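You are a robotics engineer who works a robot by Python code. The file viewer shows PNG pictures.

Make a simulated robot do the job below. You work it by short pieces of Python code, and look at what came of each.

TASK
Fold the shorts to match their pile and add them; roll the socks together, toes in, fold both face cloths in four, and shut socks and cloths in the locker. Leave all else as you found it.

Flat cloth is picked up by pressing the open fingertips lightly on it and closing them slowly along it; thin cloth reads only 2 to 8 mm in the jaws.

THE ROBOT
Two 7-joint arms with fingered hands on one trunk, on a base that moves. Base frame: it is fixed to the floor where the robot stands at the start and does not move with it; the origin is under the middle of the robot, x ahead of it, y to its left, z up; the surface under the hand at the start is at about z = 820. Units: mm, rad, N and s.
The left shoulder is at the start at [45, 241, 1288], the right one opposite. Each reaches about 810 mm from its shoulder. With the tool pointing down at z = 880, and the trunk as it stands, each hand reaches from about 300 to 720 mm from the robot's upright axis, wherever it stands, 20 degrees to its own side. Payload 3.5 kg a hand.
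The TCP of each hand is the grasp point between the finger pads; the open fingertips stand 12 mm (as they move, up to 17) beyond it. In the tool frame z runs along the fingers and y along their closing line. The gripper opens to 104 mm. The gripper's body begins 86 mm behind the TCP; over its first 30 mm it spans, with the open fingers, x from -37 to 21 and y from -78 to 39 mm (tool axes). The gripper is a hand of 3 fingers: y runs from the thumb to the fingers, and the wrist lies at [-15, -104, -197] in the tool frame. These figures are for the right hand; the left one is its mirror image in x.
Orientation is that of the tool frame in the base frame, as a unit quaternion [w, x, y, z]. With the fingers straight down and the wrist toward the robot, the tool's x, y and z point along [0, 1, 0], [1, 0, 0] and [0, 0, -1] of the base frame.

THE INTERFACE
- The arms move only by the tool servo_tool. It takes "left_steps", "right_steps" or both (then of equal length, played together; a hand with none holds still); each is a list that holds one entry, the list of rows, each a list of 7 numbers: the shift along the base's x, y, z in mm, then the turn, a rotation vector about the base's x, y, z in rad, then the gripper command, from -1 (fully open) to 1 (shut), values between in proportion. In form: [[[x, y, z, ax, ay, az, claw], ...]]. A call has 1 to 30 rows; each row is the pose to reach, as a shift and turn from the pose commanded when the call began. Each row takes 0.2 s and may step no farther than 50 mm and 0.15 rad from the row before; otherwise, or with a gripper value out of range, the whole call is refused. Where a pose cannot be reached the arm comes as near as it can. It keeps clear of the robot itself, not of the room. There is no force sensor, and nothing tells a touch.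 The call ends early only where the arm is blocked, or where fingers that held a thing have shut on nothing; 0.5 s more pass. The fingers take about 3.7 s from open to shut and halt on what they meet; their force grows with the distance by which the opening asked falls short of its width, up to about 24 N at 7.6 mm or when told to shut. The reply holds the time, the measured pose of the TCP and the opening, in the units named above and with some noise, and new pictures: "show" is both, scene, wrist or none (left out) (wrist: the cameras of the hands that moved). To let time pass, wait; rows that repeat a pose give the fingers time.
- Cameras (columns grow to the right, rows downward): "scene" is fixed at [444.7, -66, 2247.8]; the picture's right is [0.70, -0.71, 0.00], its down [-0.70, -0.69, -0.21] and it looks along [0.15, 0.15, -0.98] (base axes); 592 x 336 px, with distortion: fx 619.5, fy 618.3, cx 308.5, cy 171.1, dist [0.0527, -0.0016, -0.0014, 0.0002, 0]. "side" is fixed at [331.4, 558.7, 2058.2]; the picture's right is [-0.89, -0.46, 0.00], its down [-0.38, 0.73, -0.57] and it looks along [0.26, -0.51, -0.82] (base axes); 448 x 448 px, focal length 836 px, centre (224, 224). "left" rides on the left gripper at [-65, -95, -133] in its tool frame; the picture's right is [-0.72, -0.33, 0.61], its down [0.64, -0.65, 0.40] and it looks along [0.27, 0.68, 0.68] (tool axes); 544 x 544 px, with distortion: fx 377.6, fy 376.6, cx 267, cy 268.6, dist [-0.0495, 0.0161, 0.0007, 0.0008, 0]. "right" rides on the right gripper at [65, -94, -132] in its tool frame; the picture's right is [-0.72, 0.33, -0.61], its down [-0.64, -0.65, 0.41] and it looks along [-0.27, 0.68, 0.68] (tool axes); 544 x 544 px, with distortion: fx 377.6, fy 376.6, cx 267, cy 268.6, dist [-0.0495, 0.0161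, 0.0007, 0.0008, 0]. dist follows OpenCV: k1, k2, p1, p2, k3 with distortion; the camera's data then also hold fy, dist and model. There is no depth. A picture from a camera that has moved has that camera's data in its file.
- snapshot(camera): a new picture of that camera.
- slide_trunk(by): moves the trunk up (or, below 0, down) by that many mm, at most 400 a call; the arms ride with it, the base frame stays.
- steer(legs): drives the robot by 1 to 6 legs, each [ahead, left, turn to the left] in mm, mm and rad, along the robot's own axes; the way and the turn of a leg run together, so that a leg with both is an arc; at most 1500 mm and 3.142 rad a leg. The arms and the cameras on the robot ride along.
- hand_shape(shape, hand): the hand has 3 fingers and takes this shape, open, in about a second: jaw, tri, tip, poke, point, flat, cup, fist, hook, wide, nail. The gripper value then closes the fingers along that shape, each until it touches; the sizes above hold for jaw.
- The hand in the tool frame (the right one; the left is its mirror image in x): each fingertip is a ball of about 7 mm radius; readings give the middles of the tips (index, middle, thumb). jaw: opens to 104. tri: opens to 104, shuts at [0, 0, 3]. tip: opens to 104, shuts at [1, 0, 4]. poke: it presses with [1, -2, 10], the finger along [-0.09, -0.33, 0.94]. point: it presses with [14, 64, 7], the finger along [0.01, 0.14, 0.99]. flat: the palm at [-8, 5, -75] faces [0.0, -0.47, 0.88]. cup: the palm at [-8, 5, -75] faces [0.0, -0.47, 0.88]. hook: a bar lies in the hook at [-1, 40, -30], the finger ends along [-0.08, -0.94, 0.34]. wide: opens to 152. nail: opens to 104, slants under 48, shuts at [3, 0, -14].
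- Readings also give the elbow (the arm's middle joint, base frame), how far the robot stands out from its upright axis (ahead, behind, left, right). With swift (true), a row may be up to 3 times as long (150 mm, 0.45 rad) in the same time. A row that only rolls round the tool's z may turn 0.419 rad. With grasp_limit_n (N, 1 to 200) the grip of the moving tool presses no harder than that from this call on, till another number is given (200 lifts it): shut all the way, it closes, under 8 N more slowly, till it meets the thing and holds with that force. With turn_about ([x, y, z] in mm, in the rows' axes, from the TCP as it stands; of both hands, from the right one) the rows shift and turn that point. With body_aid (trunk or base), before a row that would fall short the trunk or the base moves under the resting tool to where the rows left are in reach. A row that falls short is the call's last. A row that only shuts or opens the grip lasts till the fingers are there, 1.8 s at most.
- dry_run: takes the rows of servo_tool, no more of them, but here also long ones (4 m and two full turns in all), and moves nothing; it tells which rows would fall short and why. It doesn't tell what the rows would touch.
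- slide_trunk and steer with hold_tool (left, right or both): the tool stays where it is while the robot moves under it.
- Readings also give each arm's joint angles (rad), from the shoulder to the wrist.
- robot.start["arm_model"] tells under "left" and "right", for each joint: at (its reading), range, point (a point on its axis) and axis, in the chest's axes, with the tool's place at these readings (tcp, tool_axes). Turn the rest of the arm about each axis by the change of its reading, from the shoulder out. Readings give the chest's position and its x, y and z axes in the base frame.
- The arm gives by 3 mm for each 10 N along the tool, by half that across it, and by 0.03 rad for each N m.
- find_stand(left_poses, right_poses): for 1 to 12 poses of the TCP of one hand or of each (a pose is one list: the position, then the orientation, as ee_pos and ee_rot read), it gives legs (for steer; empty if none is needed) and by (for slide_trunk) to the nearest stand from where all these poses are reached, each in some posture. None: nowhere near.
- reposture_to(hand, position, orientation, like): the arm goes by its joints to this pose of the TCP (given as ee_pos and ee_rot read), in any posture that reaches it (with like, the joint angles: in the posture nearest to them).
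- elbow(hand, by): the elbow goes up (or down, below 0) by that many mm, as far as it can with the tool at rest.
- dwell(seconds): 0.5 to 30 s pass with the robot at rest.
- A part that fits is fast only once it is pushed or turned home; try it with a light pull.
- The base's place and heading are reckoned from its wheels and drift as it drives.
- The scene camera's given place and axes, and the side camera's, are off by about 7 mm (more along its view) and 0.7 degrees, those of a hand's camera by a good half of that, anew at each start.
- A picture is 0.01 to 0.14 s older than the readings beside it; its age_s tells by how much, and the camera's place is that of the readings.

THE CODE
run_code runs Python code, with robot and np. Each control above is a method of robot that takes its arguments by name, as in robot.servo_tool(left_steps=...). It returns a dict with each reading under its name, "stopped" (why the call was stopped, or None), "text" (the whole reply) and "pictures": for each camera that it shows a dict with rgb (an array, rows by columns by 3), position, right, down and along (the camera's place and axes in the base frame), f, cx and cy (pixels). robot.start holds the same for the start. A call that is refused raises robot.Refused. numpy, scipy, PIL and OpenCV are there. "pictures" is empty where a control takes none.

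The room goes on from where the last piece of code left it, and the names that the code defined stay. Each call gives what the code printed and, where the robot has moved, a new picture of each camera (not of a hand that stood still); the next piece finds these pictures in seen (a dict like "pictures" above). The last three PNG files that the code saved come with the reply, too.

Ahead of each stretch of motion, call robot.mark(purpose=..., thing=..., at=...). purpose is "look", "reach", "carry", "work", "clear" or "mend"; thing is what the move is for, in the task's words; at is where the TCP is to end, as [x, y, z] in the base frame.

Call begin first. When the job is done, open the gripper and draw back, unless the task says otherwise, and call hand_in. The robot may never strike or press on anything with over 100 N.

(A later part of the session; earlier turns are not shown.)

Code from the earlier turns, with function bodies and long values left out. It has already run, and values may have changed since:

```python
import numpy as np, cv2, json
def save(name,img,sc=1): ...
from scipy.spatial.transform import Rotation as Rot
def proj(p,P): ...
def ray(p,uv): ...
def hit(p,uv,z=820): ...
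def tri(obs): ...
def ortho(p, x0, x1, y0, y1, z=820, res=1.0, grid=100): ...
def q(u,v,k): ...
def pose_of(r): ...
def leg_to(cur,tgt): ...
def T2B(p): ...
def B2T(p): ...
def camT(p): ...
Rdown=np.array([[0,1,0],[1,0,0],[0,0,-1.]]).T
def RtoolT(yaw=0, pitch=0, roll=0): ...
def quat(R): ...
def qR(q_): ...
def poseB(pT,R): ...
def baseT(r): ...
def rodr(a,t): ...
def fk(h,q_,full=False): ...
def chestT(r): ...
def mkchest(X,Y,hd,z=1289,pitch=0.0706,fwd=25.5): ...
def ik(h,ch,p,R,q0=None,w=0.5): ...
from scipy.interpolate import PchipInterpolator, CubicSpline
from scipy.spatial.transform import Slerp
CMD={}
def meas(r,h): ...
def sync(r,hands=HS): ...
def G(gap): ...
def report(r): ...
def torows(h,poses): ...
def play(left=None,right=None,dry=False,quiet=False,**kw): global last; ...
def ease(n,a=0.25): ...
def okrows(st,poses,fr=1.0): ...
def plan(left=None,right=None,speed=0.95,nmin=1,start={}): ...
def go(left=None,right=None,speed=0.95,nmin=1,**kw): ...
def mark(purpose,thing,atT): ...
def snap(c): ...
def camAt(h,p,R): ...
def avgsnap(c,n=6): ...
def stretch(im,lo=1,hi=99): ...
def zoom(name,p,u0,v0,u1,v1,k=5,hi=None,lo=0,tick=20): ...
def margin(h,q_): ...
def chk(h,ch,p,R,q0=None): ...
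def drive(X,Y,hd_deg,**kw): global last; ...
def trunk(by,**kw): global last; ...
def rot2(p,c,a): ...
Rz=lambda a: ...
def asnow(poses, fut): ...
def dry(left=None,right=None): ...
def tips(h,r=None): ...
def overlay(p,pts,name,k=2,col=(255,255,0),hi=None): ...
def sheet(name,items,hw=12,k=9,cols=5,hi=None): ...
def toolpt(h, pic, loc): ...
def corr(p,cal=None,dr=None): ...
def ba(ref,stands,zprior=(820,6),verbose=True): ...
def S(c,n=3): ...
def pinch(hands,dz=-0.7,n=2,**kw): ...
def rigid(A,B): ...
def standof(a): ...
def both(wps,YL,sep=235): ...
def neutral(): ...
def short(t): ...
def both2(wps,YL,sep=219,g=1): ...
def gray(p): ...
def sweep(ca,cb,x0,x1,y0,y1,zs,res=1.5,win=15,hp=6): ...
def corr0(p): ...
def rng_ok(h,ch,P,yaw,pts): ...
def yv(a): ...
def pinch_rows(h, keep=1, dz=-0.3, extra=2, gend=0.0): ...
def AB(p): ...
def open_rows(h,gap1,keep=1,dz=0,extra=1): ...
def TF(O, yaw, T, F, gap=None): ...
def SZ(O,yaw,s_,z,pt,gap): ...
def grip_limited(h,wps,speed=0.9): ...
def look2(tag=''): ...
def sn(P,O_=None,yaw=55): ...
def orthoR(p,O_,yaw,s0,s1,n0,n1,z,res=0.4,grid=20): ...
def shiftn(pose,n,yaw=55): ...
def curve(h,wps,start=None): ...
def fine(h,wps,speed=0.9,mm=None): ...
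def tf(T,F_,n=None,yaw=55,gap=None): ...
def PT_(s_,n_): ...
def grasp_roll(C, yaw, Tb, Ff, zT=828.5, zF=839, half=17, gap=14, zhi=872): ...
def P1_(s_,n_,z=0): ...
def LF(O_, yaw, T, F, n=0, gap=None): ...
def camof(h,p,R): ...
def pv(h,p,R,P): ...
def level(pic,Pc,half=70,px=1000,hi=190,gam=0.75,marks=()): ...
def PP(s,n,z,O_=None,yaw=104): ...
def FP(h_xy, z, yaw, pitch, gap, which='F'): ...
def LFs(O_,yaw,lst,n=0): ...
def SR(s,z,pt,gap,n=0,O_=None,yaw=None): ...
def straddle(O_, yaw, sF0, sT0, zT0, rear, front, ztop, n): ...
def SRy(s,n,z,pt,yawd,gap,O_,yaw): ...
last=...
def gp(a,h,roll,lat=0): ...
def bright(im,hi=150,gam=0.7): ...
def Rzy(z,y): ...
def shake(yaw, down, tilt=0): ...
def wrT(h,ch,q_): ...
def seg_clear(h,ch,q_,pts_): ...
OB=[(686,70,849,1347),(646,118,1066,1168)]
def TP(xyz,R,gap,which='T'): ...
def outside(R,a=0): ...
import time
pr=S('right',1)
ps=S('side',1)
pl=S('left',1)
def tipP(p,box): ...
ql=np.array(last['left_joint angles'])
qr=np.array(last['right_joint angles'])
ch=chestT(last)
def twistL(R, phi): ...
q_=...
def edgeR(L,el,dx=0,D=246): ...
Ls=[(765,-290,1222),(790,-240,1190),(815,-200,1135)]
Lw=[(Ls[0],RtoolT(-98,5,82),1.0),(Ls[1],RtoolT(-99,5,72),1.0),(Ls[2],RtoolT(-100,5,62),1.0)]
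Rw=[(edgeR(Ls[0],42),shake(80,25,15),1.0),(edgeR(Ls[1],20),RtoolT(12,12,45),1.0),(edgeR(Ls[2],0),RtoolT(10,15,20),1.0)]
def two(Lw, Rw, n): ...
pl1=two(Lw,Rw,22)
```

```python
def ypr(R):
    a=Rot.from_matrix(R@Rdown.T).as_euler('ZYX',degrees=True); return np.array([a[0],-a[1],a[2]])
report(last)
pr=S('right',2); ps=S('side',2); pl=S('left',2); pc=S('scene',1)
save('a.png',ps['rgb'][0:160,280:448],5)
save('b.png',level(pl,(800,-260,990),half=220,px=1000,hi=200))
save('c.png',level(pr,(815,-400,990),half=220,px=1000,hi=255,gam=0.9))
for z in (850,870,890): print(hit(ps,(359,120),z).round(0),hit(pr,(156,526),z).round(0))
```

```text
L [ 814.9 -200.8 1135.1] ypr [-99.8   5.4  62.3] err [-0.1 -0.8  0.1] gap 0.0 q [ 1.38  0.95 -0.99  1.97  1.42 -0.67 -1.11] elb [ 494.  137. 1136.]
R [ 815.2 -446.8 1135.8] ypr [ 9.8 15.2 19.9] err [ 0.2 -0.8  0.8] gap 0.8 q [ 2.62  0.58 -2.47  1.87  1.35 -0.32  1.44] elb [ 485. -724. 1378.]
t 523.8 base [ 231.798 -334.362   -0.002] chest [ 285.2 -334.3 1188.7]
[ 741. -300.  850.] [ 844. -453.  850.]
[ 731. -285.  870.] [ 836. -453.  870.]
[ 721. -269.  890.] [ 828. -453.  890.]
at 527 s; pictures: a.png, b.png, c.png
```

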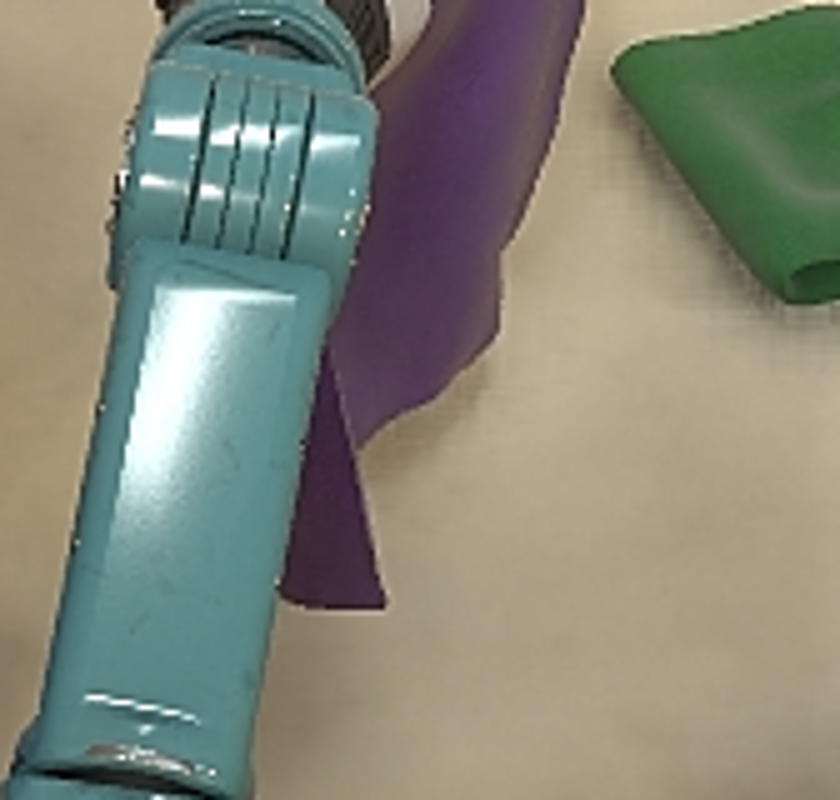

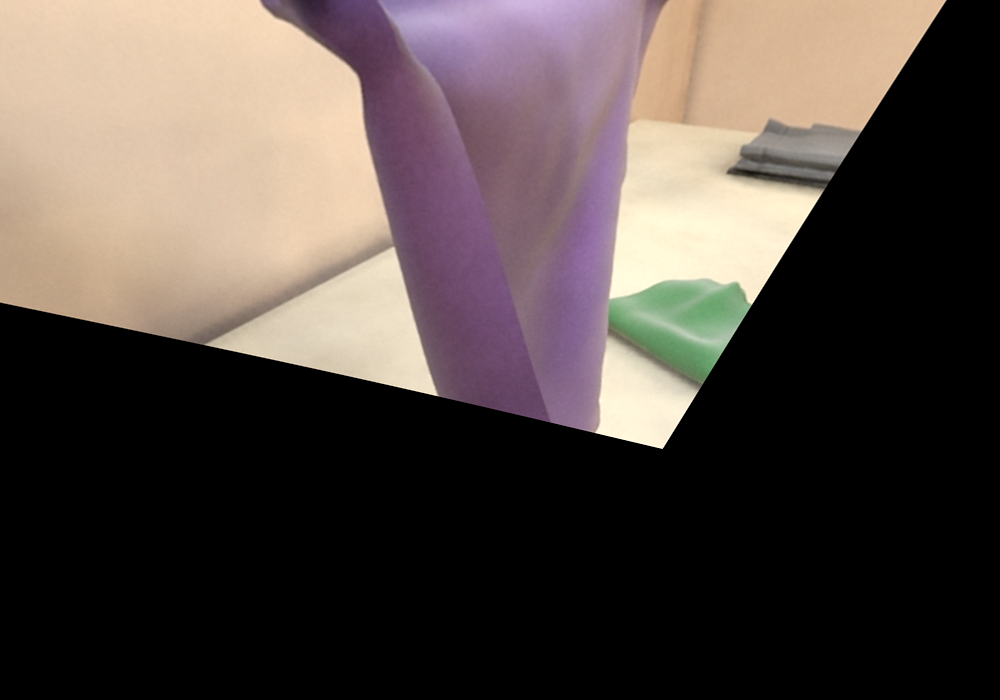

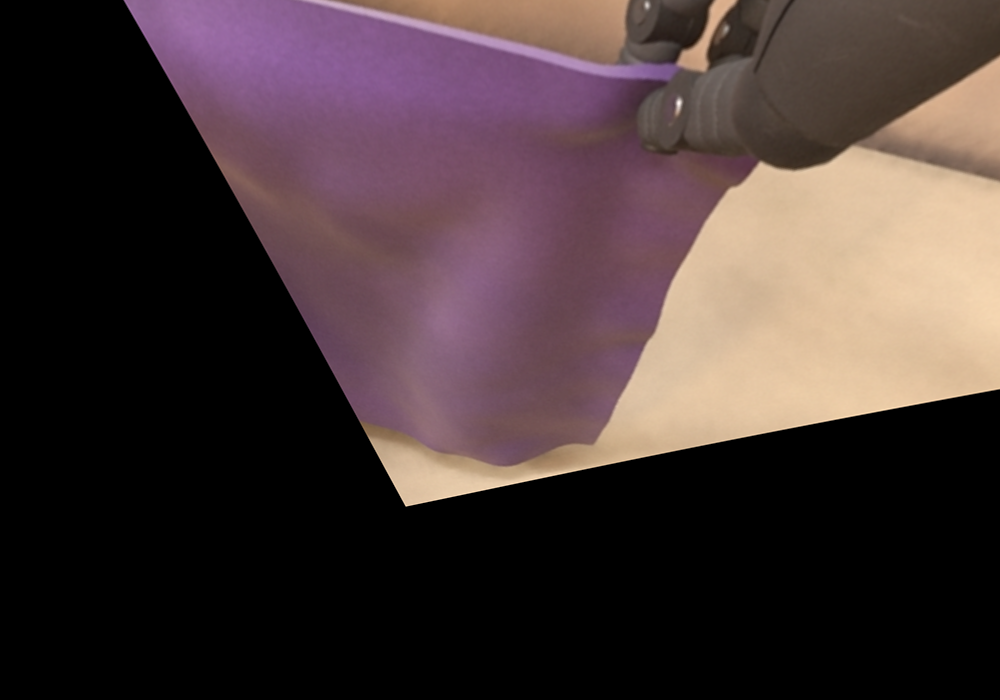

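```python
ql=np.array(last['left_joint angles']); ch=chestT(last)
for yw in (-110,-130,-150):
  for pt in (-15,5):
    q_=ql
    for rl in (80,100,120,135):
        R=RtoolT(yw,pt,rl); q_,e=ik('left',ch,(805,-215,1120),R,q_)
        cam=np.array([805,-215,1120])+R@np.array([-65,-95,-133])
        print(yw,pt,rl,'tw',twistL(R,0),round(e),round(margin('left',q_),2),q_.round(2).tolist(),wrT('left',ch,q_),seg_clear('left',ch,q_,OB),cam.round(0))
```

```text
-110 -15 80 tw 93 0 0.47 [1.32, 0.99, -1.06, 2.05, 1.39, -0.55, -1.61] (array([ 483.,  144., 1127.]), array([ 655.,  -67., 1194.])) [110, 110] [ 706.  -70. 1105.]
-110 -15 100 tw 82 0 0.5 [0.92, 0.94, -0.78, 2.02, 1.73, -0.34, -2.38] (array([ 457.,  137., 1062.]), array([ 656.,  -48., 1128.])) [107, 115] [ 732.  -67. 1060.]
-110 -15 120 tw 75 13 0.03 [0.52, 0.11, 0.09, 1.89, 1.57, -1.14, -2.97] (array([443., -58., 918.]), array([ 673.,  -40., 1076.])) [111, 160] [ 770.  -71. 1026.]
-110 -15 135 tw 71 77 0.03 [0.55, 0.01, 0.18, 1.94, 1.57, -1.25, -2.97] (array([450., -86., 920.]), array([ 666.,  -38., 1092.])) [110, 157] [ 804.  -78. 1009.]
-110 5 80 tw 85 0 0.51 [1.07, 0.96, -0.85, 2.01, 1.66, -0.4, -1.73] (array([ 469.,  141., 1087.]), array([ 662.,  -48., 1160.])) [101, 107] [ 702.  -81. 1071.]
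-110 5 100 tw 76 0 0.52 [0.63, 0.72, -0.46, 1.99, 1.87, -0.38, -2.44] (array([439.,  95., 990.]), array([ 655.,  -52., 1092.])) [118, 136] [ 722.  -92. 1025.]
-110 5 120 tw 71 4 0.03 [0.48, -0.22, 0.3, 1.84, 1.57, -1.24, -2.97] (array([ 429., -152.,  916.]), array([ 669.,  -62., 1029.])) [134, 186] [ 756. -108.  989.]
-110 5 135 tw 70 67 0.03 [0.53, -0.33, 0.42, 1.89, 1.57, -1.36, -2.97] (array([ 439., -181.,  929.]), array([ 662.,  -56., 1042.])) [128, 176] [ 788. -121.  972.]
-130 -15 80 tw 79 0 0.55 [1.24, 0.9, -0.89, 1.75, 2.11, -0.86, -2.45] (array([ 496.,  128., 1108.]), array([ 715.,  -24., 1194.])) [61, 77] [ 762.  -45. 1105.]
-130 -15 100 tw 66 0 0.04 [0.92, 0.78, -0.59, 1.68, 2.27, -0.9, -2.96] (array([ 481.,  106., 1042.]), array([ 722.,   -7., 1128.])) [55, 81] [ 787.  -50. 1060.]
-130 -15 120 tw 56 27 0.03 [0.78, -0.11, 0.42, 1.6, 1.57, -1.77, -2.97] (array([ 506., -114.,  960.]), array([ 730.,   -5., 1085.])) [86, 147] [ 821.  -67. 1026.]
-130 -15 135 tw 52 78 0.03 [0.86, -0.27, 0.65, 1.61, 1.58, -1.98, -2.97] (array([ 516., -158.,  978.]), array([ 725.,    0., 1075.])) [80, 142] [ 850.  -86. 1009.]
-130 5 80 tw 71 0 0.66 [1.0, 0.77, -0.59, 1.67, 2.18, -0.95, -2.34] (array([ 494.,  104., 1055.]), array([ 728.,   -9., 1160.])) [53, 79] [ 755.  -54. 1071.]
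-130 5 100 tw 59 0 0.22 [0.75, 0.61, -0.37, 1.66, 2.28, -0.93, -2.78] (array([471.,  71., 993.]), array([ 720.,  -10., 1092.])) [66, 100] [ 769.  -71. 1025.]
-130 5 120 tw 52 0 0.03 [0.65, -0.04, 0.27, 1.52, 1.86, -1.47, -2.97] (array([475., -98., 935.]), array([ 730.,  -26., 1026.])) [105, 170] [796. -98. 989.]
-130 5 135 tw 50 44 0.03 [0.79, -0.37, 0.72, 1.53, 1.64, -1.83, -2.97] (array([ 496., -186.,  969.]), array([ 724.,  -30., 1013.])) [107, 176] [ 821. -121.  972.]
-150 -15 80 tw 67 0 0.28 [1.22, 0.63, -0.64, 1.35, 2.16, -1.44, -2.72] (array([ 539.,   71., 1086.]), array([ 785.,   -5., 1194.])) [43, 77] [ 823.  -41. 1105.]
-150 -15 100 tw 51 0 0.03 [1.0, 0.36, -0.18, 1.23, 2.02, -1.67, -2.97] (array([ 539.,    8., 1022.]), array([ 798.,    8., 1128.])) [62, 110] [ 844.  -54. 1060.]
-150 -15 120 tw 38 42 0.03 [0.94, -0.02, 0.37, 1.27, 1.75, -1.98, -2.97] (array([540., -90., 994.]), array([ 787.,    2., 1088.])) [99, 158] [ 871.  -82. 1026.]
-150 -15 135 tw 33 83 0.03 [0.9, -0.1, 0.45, 1.31, 1.87, -1.98, -2.97] (array([ 530., -112.,  984.]), array([ 777.,   -9., 1066.])) [108, 169] [ 892. -109. 1009.]
-150 5 80 tw 61 0 0.47 [1.15, 0.54, -0.51, 1.22, 2.24, -1.51, -2.54] (array([ 543.,   48., 1064.]), array([ 803.,    5., 1160.])) [45, 86] [ 813.  -46. 1071.]
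-150 5 100 tw 45 0 0.16 [0.97, 0.46, -0.35, 1.22, 2.35, -1.48, -2.84] (array([ 526.,   30., 1019.]), array([ 795.,    7., 1092.])) [54, 99] [ 821.  -68. 1025.]
-150 5 120 tw 33 0 0.03 [0.9, 0.01, 0.3, 1.09, 1.95, -1.83, -2.97] (array([531., -82., 985.]), array([ 799.,  -12., 1026.])) [108, 174] [ 836. -101.  989.]
-150 5 135 tw 30 31 0.03 [0.91, -0.22, 0.64, 1.15, 1.81, -1.98, -2.97] (array([ 528., -144.,  987.]), array([ 784.,  -33., 1000.])) [133, 205] [ 852. -132.  972.]
at 527 s; pictures: none, as the robot has not moved
```

```python
Lw=[((812,-190,1115),RtoolT(-112,8,106),1.0)]; Rw=[((822,-437,1115),RtoolT(25,12,12),1.0)]
pl1=two(Lw,Rw,10)
t=dry(**pl1); print(t); assert 'short' not in t
mark('work','purple face cloth',Lw[-1][0])
play(**pl1)
print(seg_clear('left',chestT(last),np.array(last['left_joint angles']),OB))
time.sleep(2.5)
pr=S('right',1); ps=S('side',2); pl=S('left',1); pc=S('scene',1)
save('a.png',ps['rgb'][0:200,240:448],4)
save('c.png',level(pr,(815,-360,970),half=220,px=1000,hi=255,gam=0.9))
```

```text
every row is in reach
L [ 812.1 -190.  1114.8] ypr [-112.     8.   105.8] err [ 0.1  0.  -0.2] gap 0.0 q [ 0.53  0.6  -0.29  1.87  2.16 -0.55 -2.83] elb [426.  69. 960.]
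R [ 821.3 -437.  1115.2] ypr [24.9 12.  12.3] err [-0.7 -0.   0.2] gap 0.8 q [ 2.35  0.66 -2.15  1.72  1.72 -0.52  0.69] elb [ 518. -740. 1322.]
t 529.7 base [ 231.798 -334.362   -0.002] chest [ 285.5 -334.3 1187.9]
[96, 130]
at 531 s; pictures: scene, right, left, side, a.png, c.png
```

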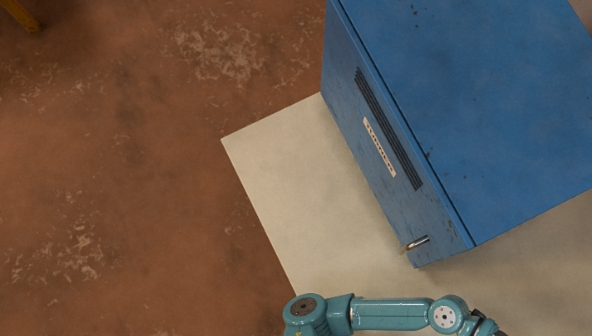

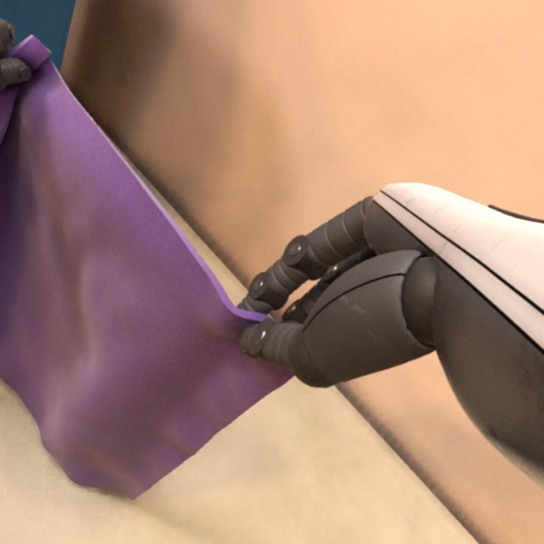

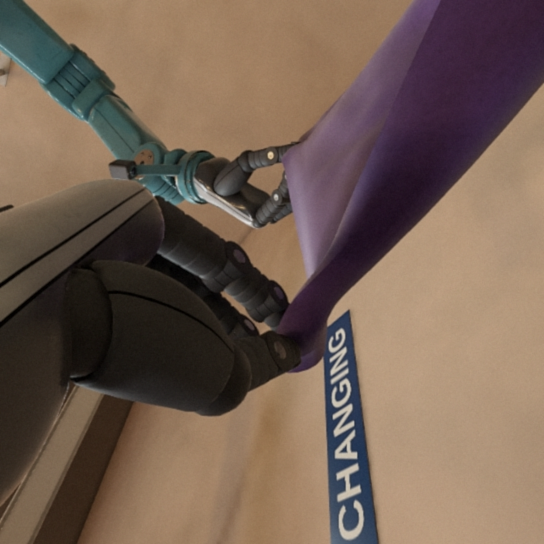

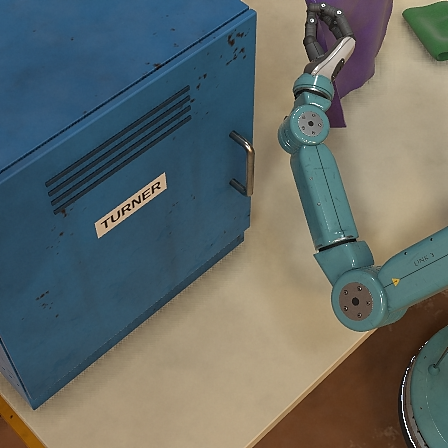

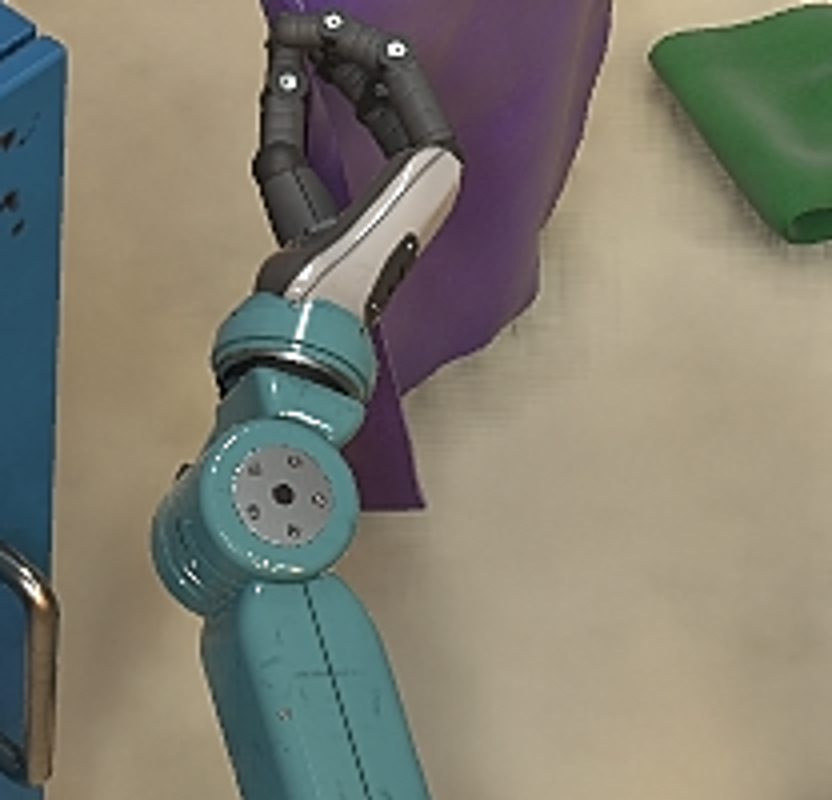

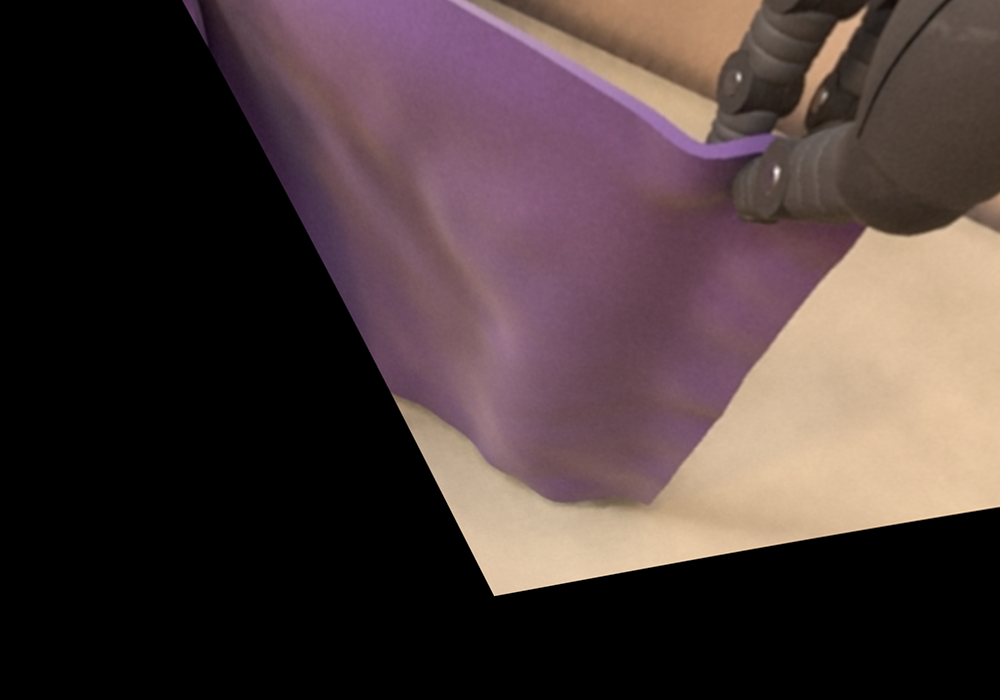

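```python
ql=np.array(last['left_joint angles']); qr=np.array(last['right_joint angles']); ch=chestT(last)
for p,o in [((712,-188,1140),(-125,5,100)),((712,-188,1140),(-130,0,95)),((660,-215,1050),(-120,10,70)),((595,-245,985),(-95,20,40)),((650,-215,935),(-55,35,15)),((705,-185,850),(-25,42,5))]:
    R=RtoolT(*o); q_,s=chk('left',ch,p,R,ql); print(p,o,s[:68],wrT('left',ch,q_),seg_clear('left',ch,q_,OB))
q_=qr
for p,o in [((835,-403,1140),(30,15,15)),((718,-460,985),(30,10,10)),((825,-400,846),(30,-20,10)),((825,-400,846),(20,-30,10)),((825,-400,846),(30,-30,-10))]:
    R=RtoolT(*o); q_,s=chk('right',ch,p,R,q_); print(p,o,s[:70],wrT('right',ch,q_))
Lw=[((765,-185,1138),RtoolT(-118,6,103),1.0),((712,-188,1140),RtoolT(-127,3,98),1.0)]; Rw=[((830,-422,1138),RtoolT(28,14,14),1.0),((835,-403,1140),RtoolT(32,15,15),1.0)]
pl1=two(Lw,Rw,12)
print([round(np.linalg.norm(a[0]-b[0])) for a,b in zip(pl1['left'],pl1['right'])]); print(dry(**pl1))
```

```text
(712, -188, 1140) (-125, 5, 100) l e=0 m=0.35 q=[ 0.4   0.85 -0.16  2.14  2.3  -0.68 -2.65] elb=[ 125 (array([385., 131., 998.]), array([ 609.,    9., 1112.])) [98, 114]
(712, -188, 1140) (-130, 0, 95) l e=0 m=0.40 q=[ 0.54  0.92 -0.23  2.08  2.31 -0.81 -2.6 ] elb=[ 141 (array([ 404.,  142., 1023.]), array([ 628.,   19., 1138.])) [77, 96]
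(660, -215, 1050) (-120, 10, 70) l e=0 m=0.16 q=[ 0.53  1.2  -0.55  2.35  2.   -0.44 -1.99] elb=[104. (array([ 375.,  182., 1080.]), array([ 562.,  -24., 1112.])) [155, 157]
(595, -245, 985) (-95, 20, 40) l e=31 m=0.03 q=[ 0.64  1.14 -0.84  2.48  1.06 -0.49 -0.62] elb=[ 12 (array([ 392.,  171., 1066.]), array([ 527.,  -73., 1088.])) [208, 196]
(650, -215, 935) (-55, 35, 15) l e=0 m=0.03 q=[ 0.93  1.21 -1.41  2.45  2.83  0.53 -1.99] elb=[129. (array([ 403.,  178., 1094.]), array([ 507.,  -74., 1034.])) [220, 202]
(705, -185, 850) (-25, 42, 5) l e=0 m=0.06 q=[-0.04  0.58 -0.45  2.13  2.8   0.4  -2.44] elb=[  35 (array([283.,  60., 925.]), array([514., -98., 927.])) [241, 289]
(835, -403, 1140) (30, 15, 15) r e=0 m=0.57 q=[ 2.24  0.62 -1.99  1.58  1.88 -0.54  0.46] elb=[ 232.  (array([ 537., -728., 1307.]), array([ 739., -534., 1293.]))
(718, -460, 985) (30, 10, 10) r e=0 m=0.34 q=[ 1.94  0.98 -1.94  2.18  0.99 -0.65  1.04] elb=[ 202.  (array([ 494., -810., 1218.]), array([ 625., -571., 1156.]))
(825, -400, 846) (30, -20, 10) r e=0 m=0.63 q=[ 1.53  0.23 -1.69  0.94  1.61 -1.02  0.25] elb=[ 320.  (array([ 600., -617., 1127.]), array([ 821., -459., 1062.]))
(825, -400, 846) (20, -30, 10) r e=0 m=0.46 q=[ 1.53  0.06 -1.68  0.62  1.68 -1.2   0.28] elb=[ 322.  (array([ 602., -565., 1126.]), array([ 847., -444., 1064.]))
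(825, -400, 846) (30, -30, -10) r e=0 m=0.37 q=[ 1.58 -0.03 -1.83  0.7   1.51 -1.21  0.16] elb=[ 321.  (array([ 602., -538., 1138.]), array([ 822., -379., 1069.]))
[247, 247, 247, 246, 246, 246, 246, 246, 246, 247, 247, 248]
every row is in reach
at 531 s; pictures: scene, side
```

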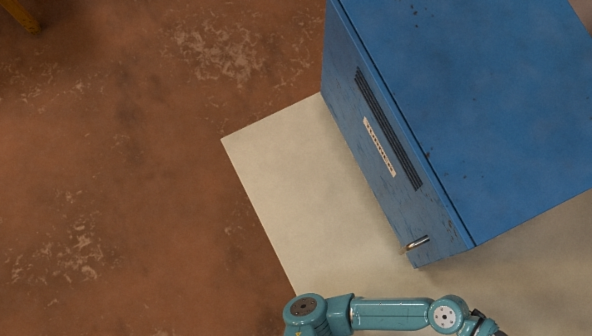

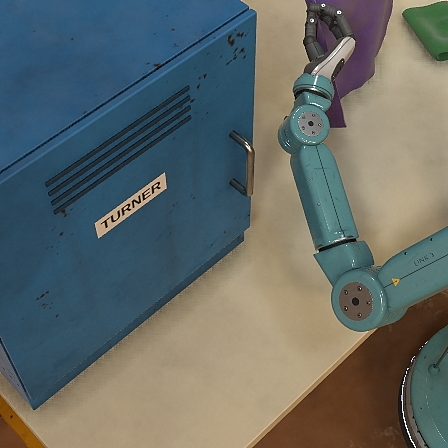

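```python
mark('work','purple face cloth',Lw[-1][0])
play(**pl1)
print(seg_clear('left',chestT(last),np.array(last['left_joint angles']),OB))
time.sleep(2.8)
pr=S('right',1); ps=S('side',1); pl=S('left',1); pc=S('scene',1)
save('a.png',ps['rgb'][0:220,220:448],4)
save('c.png',level(pr,(775,-300,980),half=220,px=1000,hi=255,gam=0.9))
```

```text
L [ 712.3 -188.6 1139.5] ypr [-127.     2.9   98.2] err [ 0.3 -0.6 -0.5] gap 0.0 q [ 0.44  0.82 -0.14  2.12  2.23 -0.78 -2.57] elb [394. 124. 994.]
R [ 835.  -403.8 1140. ] ypr [32.1 15.1 15.1] err [-0.  -0.8  0. ] gap 0.8 q [ 2.21  0.63 -1.95  1.56  1.93 -0.56  0.37] elb [ 539. -730. 1299.]
t 534.1 base [ 231.798 -334.362   -0.002] chest [ 285.7 -334.6 1187.7]
[90, 107]
at 535 s; pictures: scene, right, left, side, a.png, c.png
```

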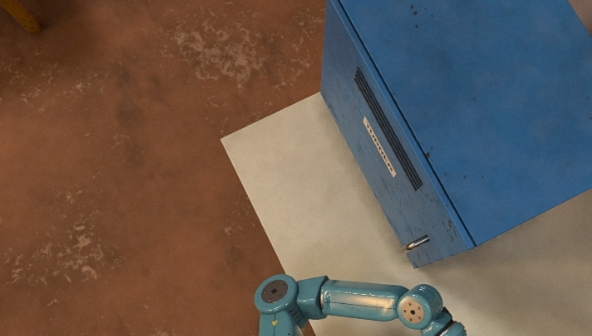

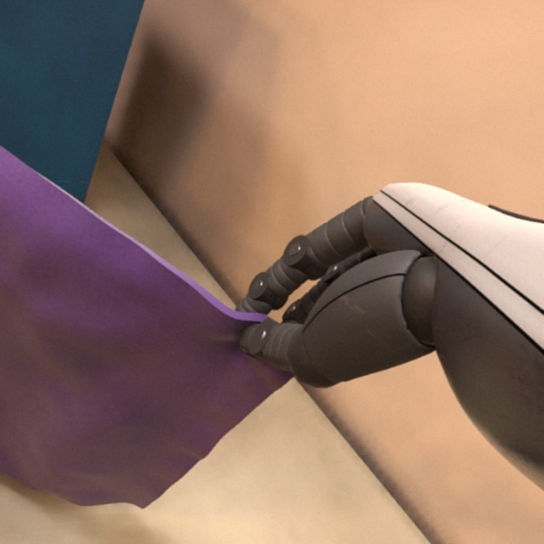

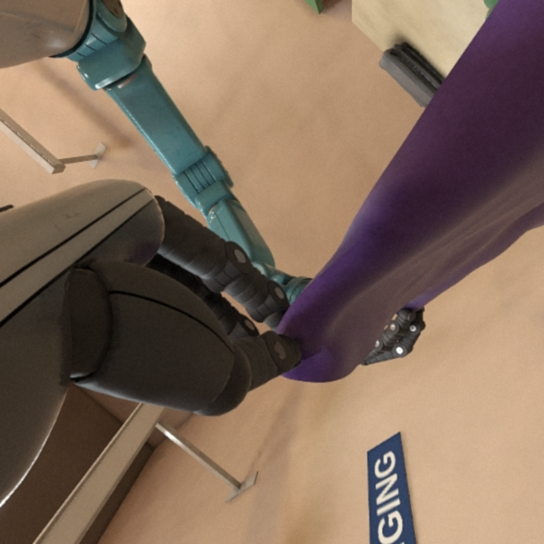

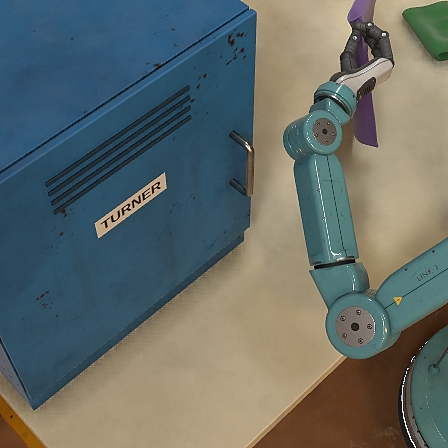

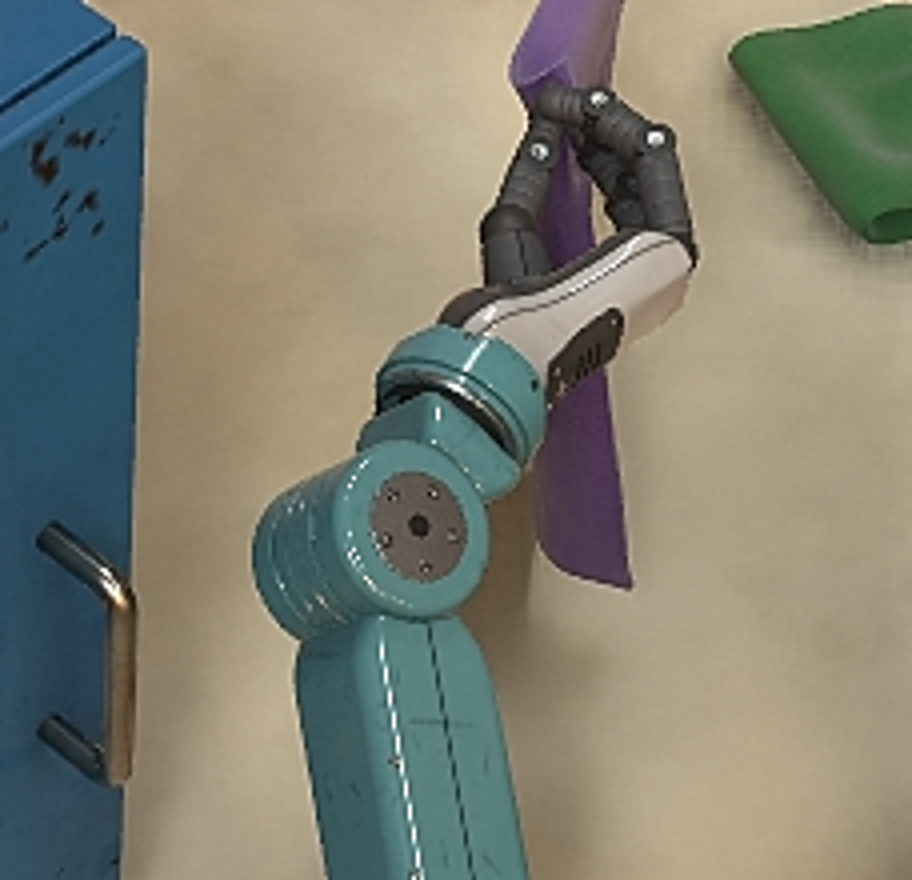

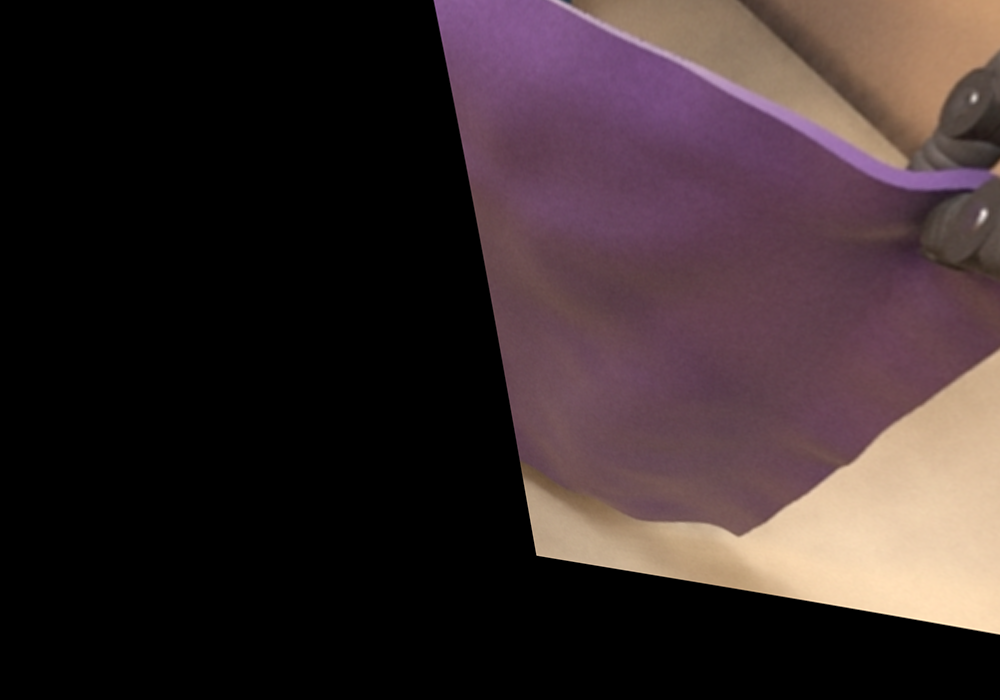

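```python
L0=np.array([712,-188,1140.]); R0=np.array([835,-403,1140.])
def off(dx,dy,z): return np.array([dx,dy,z-1140.])
offs=[off(0,-4,1116),off(-10,-42,1099),off(-42,-78,1065)]
Lw=[(L0+o,RtoolT(*a),1.0) for o,a in zip(offs,[(-127,3,98),(-128,3,96),(-128,4,88)])]
Rw=[(R0+o,RtoolT(*a),1.0) for o,a in zip(offs,[(32,15,15),(32,12,14),(32,8,12)])]
pl1=two(Lw,Rw,16)
t=dry(**pl1); print(t); assert 'short' not in t
mark('work','purple face cloth',Lw[-1][0])
play(**pl1)
time.sleep(1)
pr=S('right',2); ps=S('side',3); pl=S('left',1)
save('a.png',ps['rgb'][0:220,220:448],4)
save('c.png',level(pr,(775,-380,900),half=220,px=1000,hi=255,gam=0.9))
```

```text
every row is in reach
L [ 670.5 -266.  1064.4] ypr [-128.1    4.1   88.1] err [ 0.5  0.  -0.6] gap 0.0 q [ 0.43  0.84 -0.45  2.27  1.92 -0.57 -2.35] elb [389. 123. 991.]
R [ 792.8 -482.1 1064.8] ypr [32.   8.  12.1] err [-0.2 -1.1 -0.2] gap 0.8 q [ 2.2   0.84 -2.07  1.77  1.82 -0.59  0.35] elb [ 505. -783. 1277.]
t 538.9 base [ 231.798 -334.362   -0.002] chest [ 285.4 -334.4 1188.5]
at 539 s; pictures: scene, right, left, side, a.png, c.png
```

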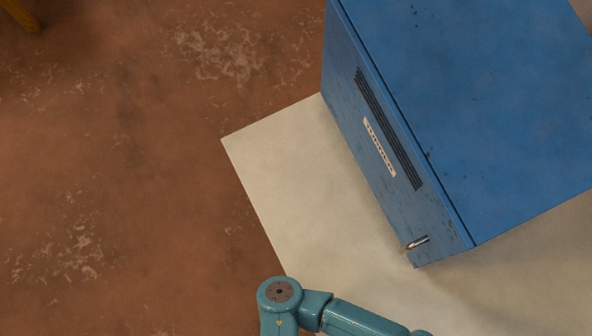

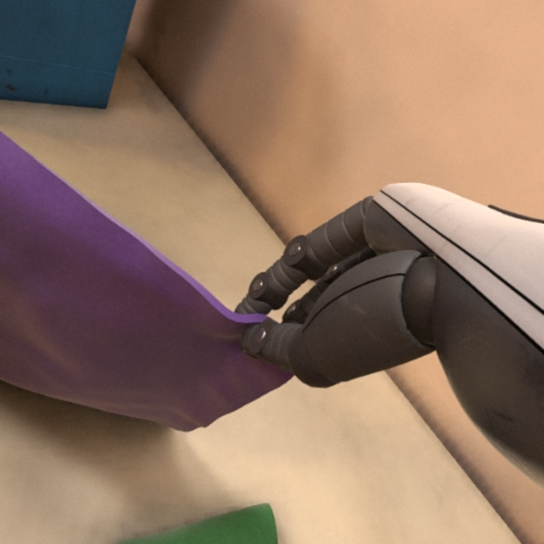

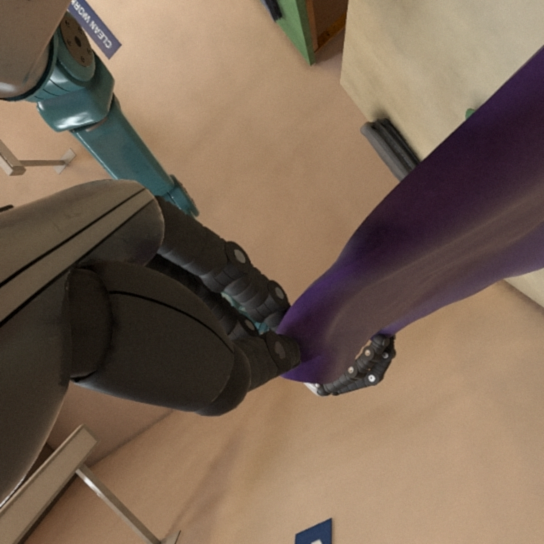

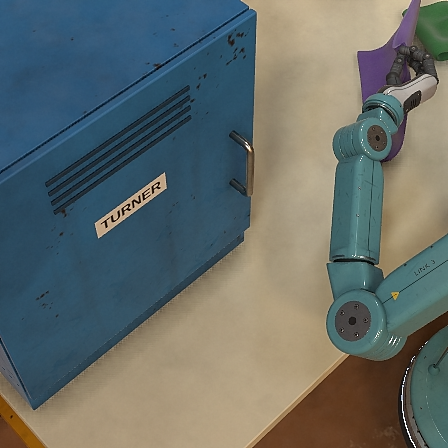

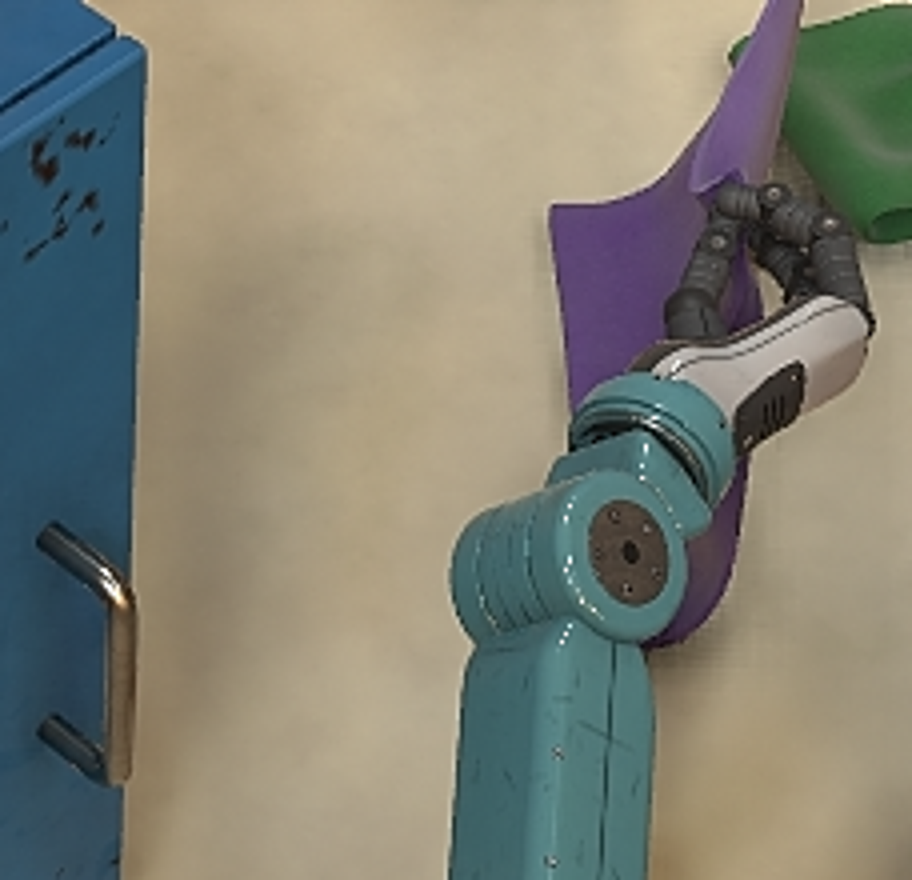

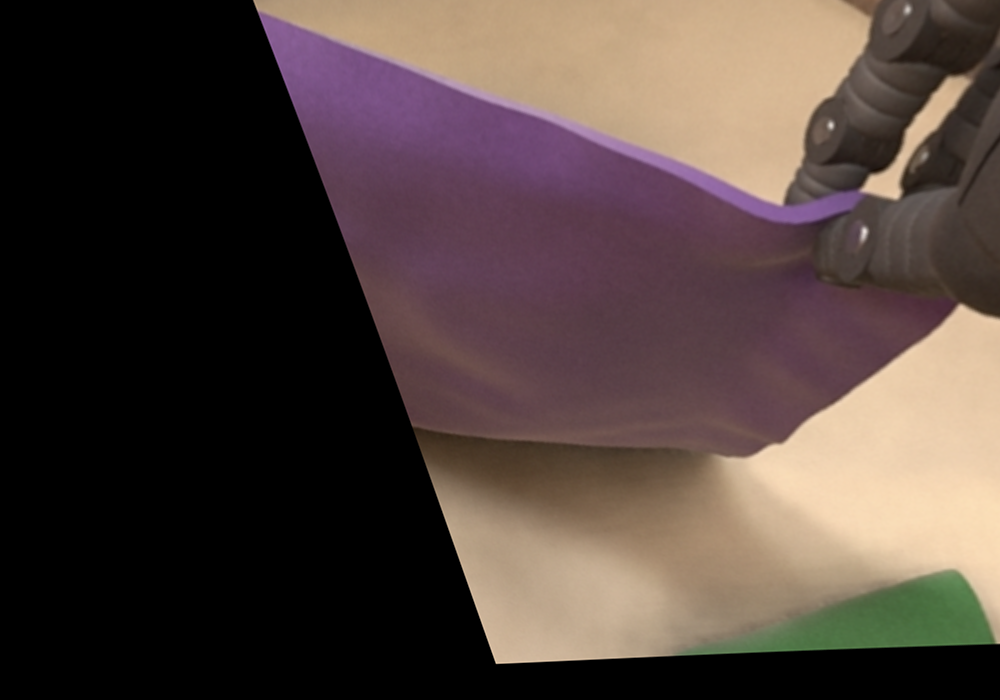

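```python
for uv in [(358,51),(362,103),(383,162),(403,17),(437,61)]: print(uv,hit(ps,uv,824).round(0))
print('green far-left corner, right cam',hit(pr,(270,504),835).round(0),' side',hit(ps,(402,14),835).round(0))
ql=np.array(last['left_joint angles']); qr=np.array(last['right_joint angles']); ch=chestT(last)
for o1,o2,o3 in [((-115,5,20),(-70,25,5),(-35,42,0)),((-110,5,35),(-75,25,10),(-45,42,0)),((-120,0,45),(-80,25,15),(-50,42,5))]:
    Lw=[((630,-265,1025),RtoolT(-122,4,55),1.0),((598,-263,985),RtoolT(*o1),1.0),((670,-222,935),RtoolT(*o2),1.0),((725,-190,850),RtoolT(*o3),1.0)]
    q_=ql
    for w in Lw:
        q_,s=chk('left',ch,w[0],w[1],q_); print('  ',w[0],s[:70],wrT('left',ch,q_))
    print(dry(left=[(np.array(a,float),b,c) for a,b,c in Lw]))
```

```text
(358, 51) [ 885. -465.  824.]
(362, 103) [ 780. -359.  824.]
(383, 162) [ 652. -273.  824.]
(403, 17) [ 887. -616.  824.]
(437, 61) [ 752. -562.  824.]
green far-left corner, right cam [ 892. -575.  835.]  side [ 888. -611.  835.]
   (630, -265, 1025) l e=0 m=0.09 q=[ 0.66  0.86 -0.54  2.42  1.43 -0.95 -1.33] elb=[ 167.  (array([ 430.,  126., 1018.]), array([ 560.,  -88., 1143.]))
   (598, -263, 985) l e=0 m=0.25 q=[ 0.94  0.72 -0.74  2.27  1.55 -1.35 -0.84] elb=[ 226.  (array([ 492.,   90., 1033.]), array([ 601., -131., 1166.]))
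   (670, -222, 935) l e=0 m=0.36 q=[ 0.49  0.82 -0.48  2.16  1.36 -0.9  -0.52] elb=[ 143.  (array([402., 118., 992.]), array([ 607.,  -55., 1070.]))
   (725, -190, 850) l e=0 m=0.53 q=[ 0.02  0.49 -0.25  1.98  1.   -0.39 -0.57] elb=[  53.  (array([300.,  41., 914.]), array([562., -57., 927.]))
every row is in reach
   (630, -265, 1025) l e=0 m=0.09 q=[ 0.66  0.86 -0.54  2.42  1.43 -0.95 -1.33] elb=[ 167.  (array([ 430.,  126., 1018.]), array([ 560.,  -88., 1143.]))
   (598, -263, 985) l e=0 m=0.03 q=[ 0.72  0.79 -0.64  2.48  1.25 -1.19 -0.83] elb=[ 185.  (array([ 447.,  108., 1009.]), array([ 544., -117., 1146.]))
   (670, -222, 935) l e=0 m=0.35 q=[ 0.45  0.79 -0.44  2.16  1.36 -0.93 -0.63] elb=[ 140.  (array([398., 112., 984.]), array([ 605.,  -55., 1069.]))
   (725, -190, 850) l e=0 m=0.63 q=[ 0.11  0.57 -0.28  1.88  1.49 -0.48 -0.97] elb=[  75.  (array([324.,  63., 927.]), array([587., -31., 927.]))
every row is in reach
   (630, -265, 1025) l e=0 m=0.09 q=[ 0.66  0.86 -0.54  2.42  1.43 -0.95 -1.33] elb=[ 167.  (array([ 430.,  126., 1018.]), array([ 560.,  -88., 1143.]))
   (598, -263, 985) l e=3 m=0.03 q=[ 0.75  0.9  -0.73  2.48  1.3  -1.01 -1.11] elb=[ 174.  (array([ 439.,  131., 1033.]), array([ 542., -108., 1135.]))
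   (670, -222, 935) l e=0 m=0.35 q=[ 0.54  0.91 -0.59  2.17  1.42 -0.78 -0.71] elb=[ 142.  (array([ 404.,  134., 1012.]), array([ 603.,  -54., 1067.]))
   (725, -190, 850) l e=0 m=0.63 q=[ 0.16  0.69 -0.41  1.88  1.59 -0.36 -1.05] elb=[  85.  (array([337.,  90., 947.]), array([588., -31., 927.]))
every row is in reach
at 539 s; pictures: scene, side
```

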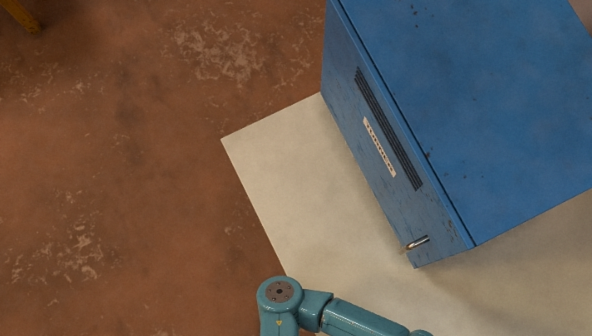

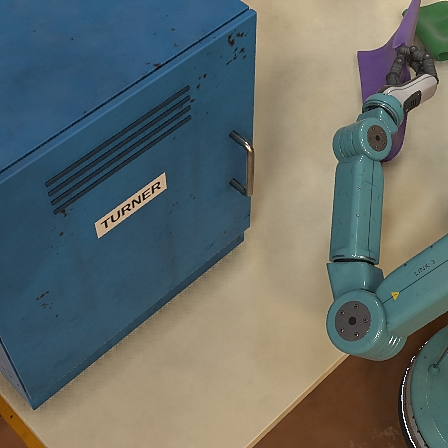

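```python
Lw=[((632,-270,1028),RtoolT(-122,4,55),1.0),((600,-268,988),RtoolT(-113,6,22),1.0)]
Rw=[((756,-483,1028),RtoolT(32,6,11),1.0),((726,-480,988),RtoolT(32,4,10),1.0)]
pl1=two(Lw,Rw,14)
print([round(np.linalg.norm(a[0]-b[0])) for a,b in zip(pl1['left'],pl1['right'])])
t=dry(**pl1); print(t); assert 'short' not in t
mark('work','purple face cloth',Lw[-1][0])
play(**pl1)
time.sleep(1)
pr=S('right',2); ps=S('side',3); pl=S('left',2)
save('a.png',ps['rgb'][0:220,220:448],4)
save('b.png',ortho(ps,550,950,-600,-130,z=824,res=0.5,grid=50))
save('c.png',np.hstack([pl['rgb'],pr['rgb']]),1.3)
```

```text
[248, 247, 247, 247, 247, 246, 246, 247, 247, 247, 247, 247, 247, 247]
every row is in reach
L [ 601.4 -268.8  987.8] ypr [-112.7    5.9   22.2] err [ 1.4 -0.8 -0.2] gap 0.0 q [ 1.02  0.79 -0.86  2.29  1.53 -1.19 -0.8 ] elb [ 492.  106. 1056.]
R [ 724.9 -479.4  987.2] ypr [32.2  3.9 10.2] err [-1.1  0.6 -0.8] gap 0.8 q [ 2.12  0.93 -2.12  2.06  1.34 -0.58  0.76] elb [ 495. -801. 1252.]
t 542.5 base [ 231.798 -334.362   -0.002] chest [ 285.1 -334.3 1189.8]
at 543 s; pictures: scene, right, left, side, a.png, b.png, c.png
```

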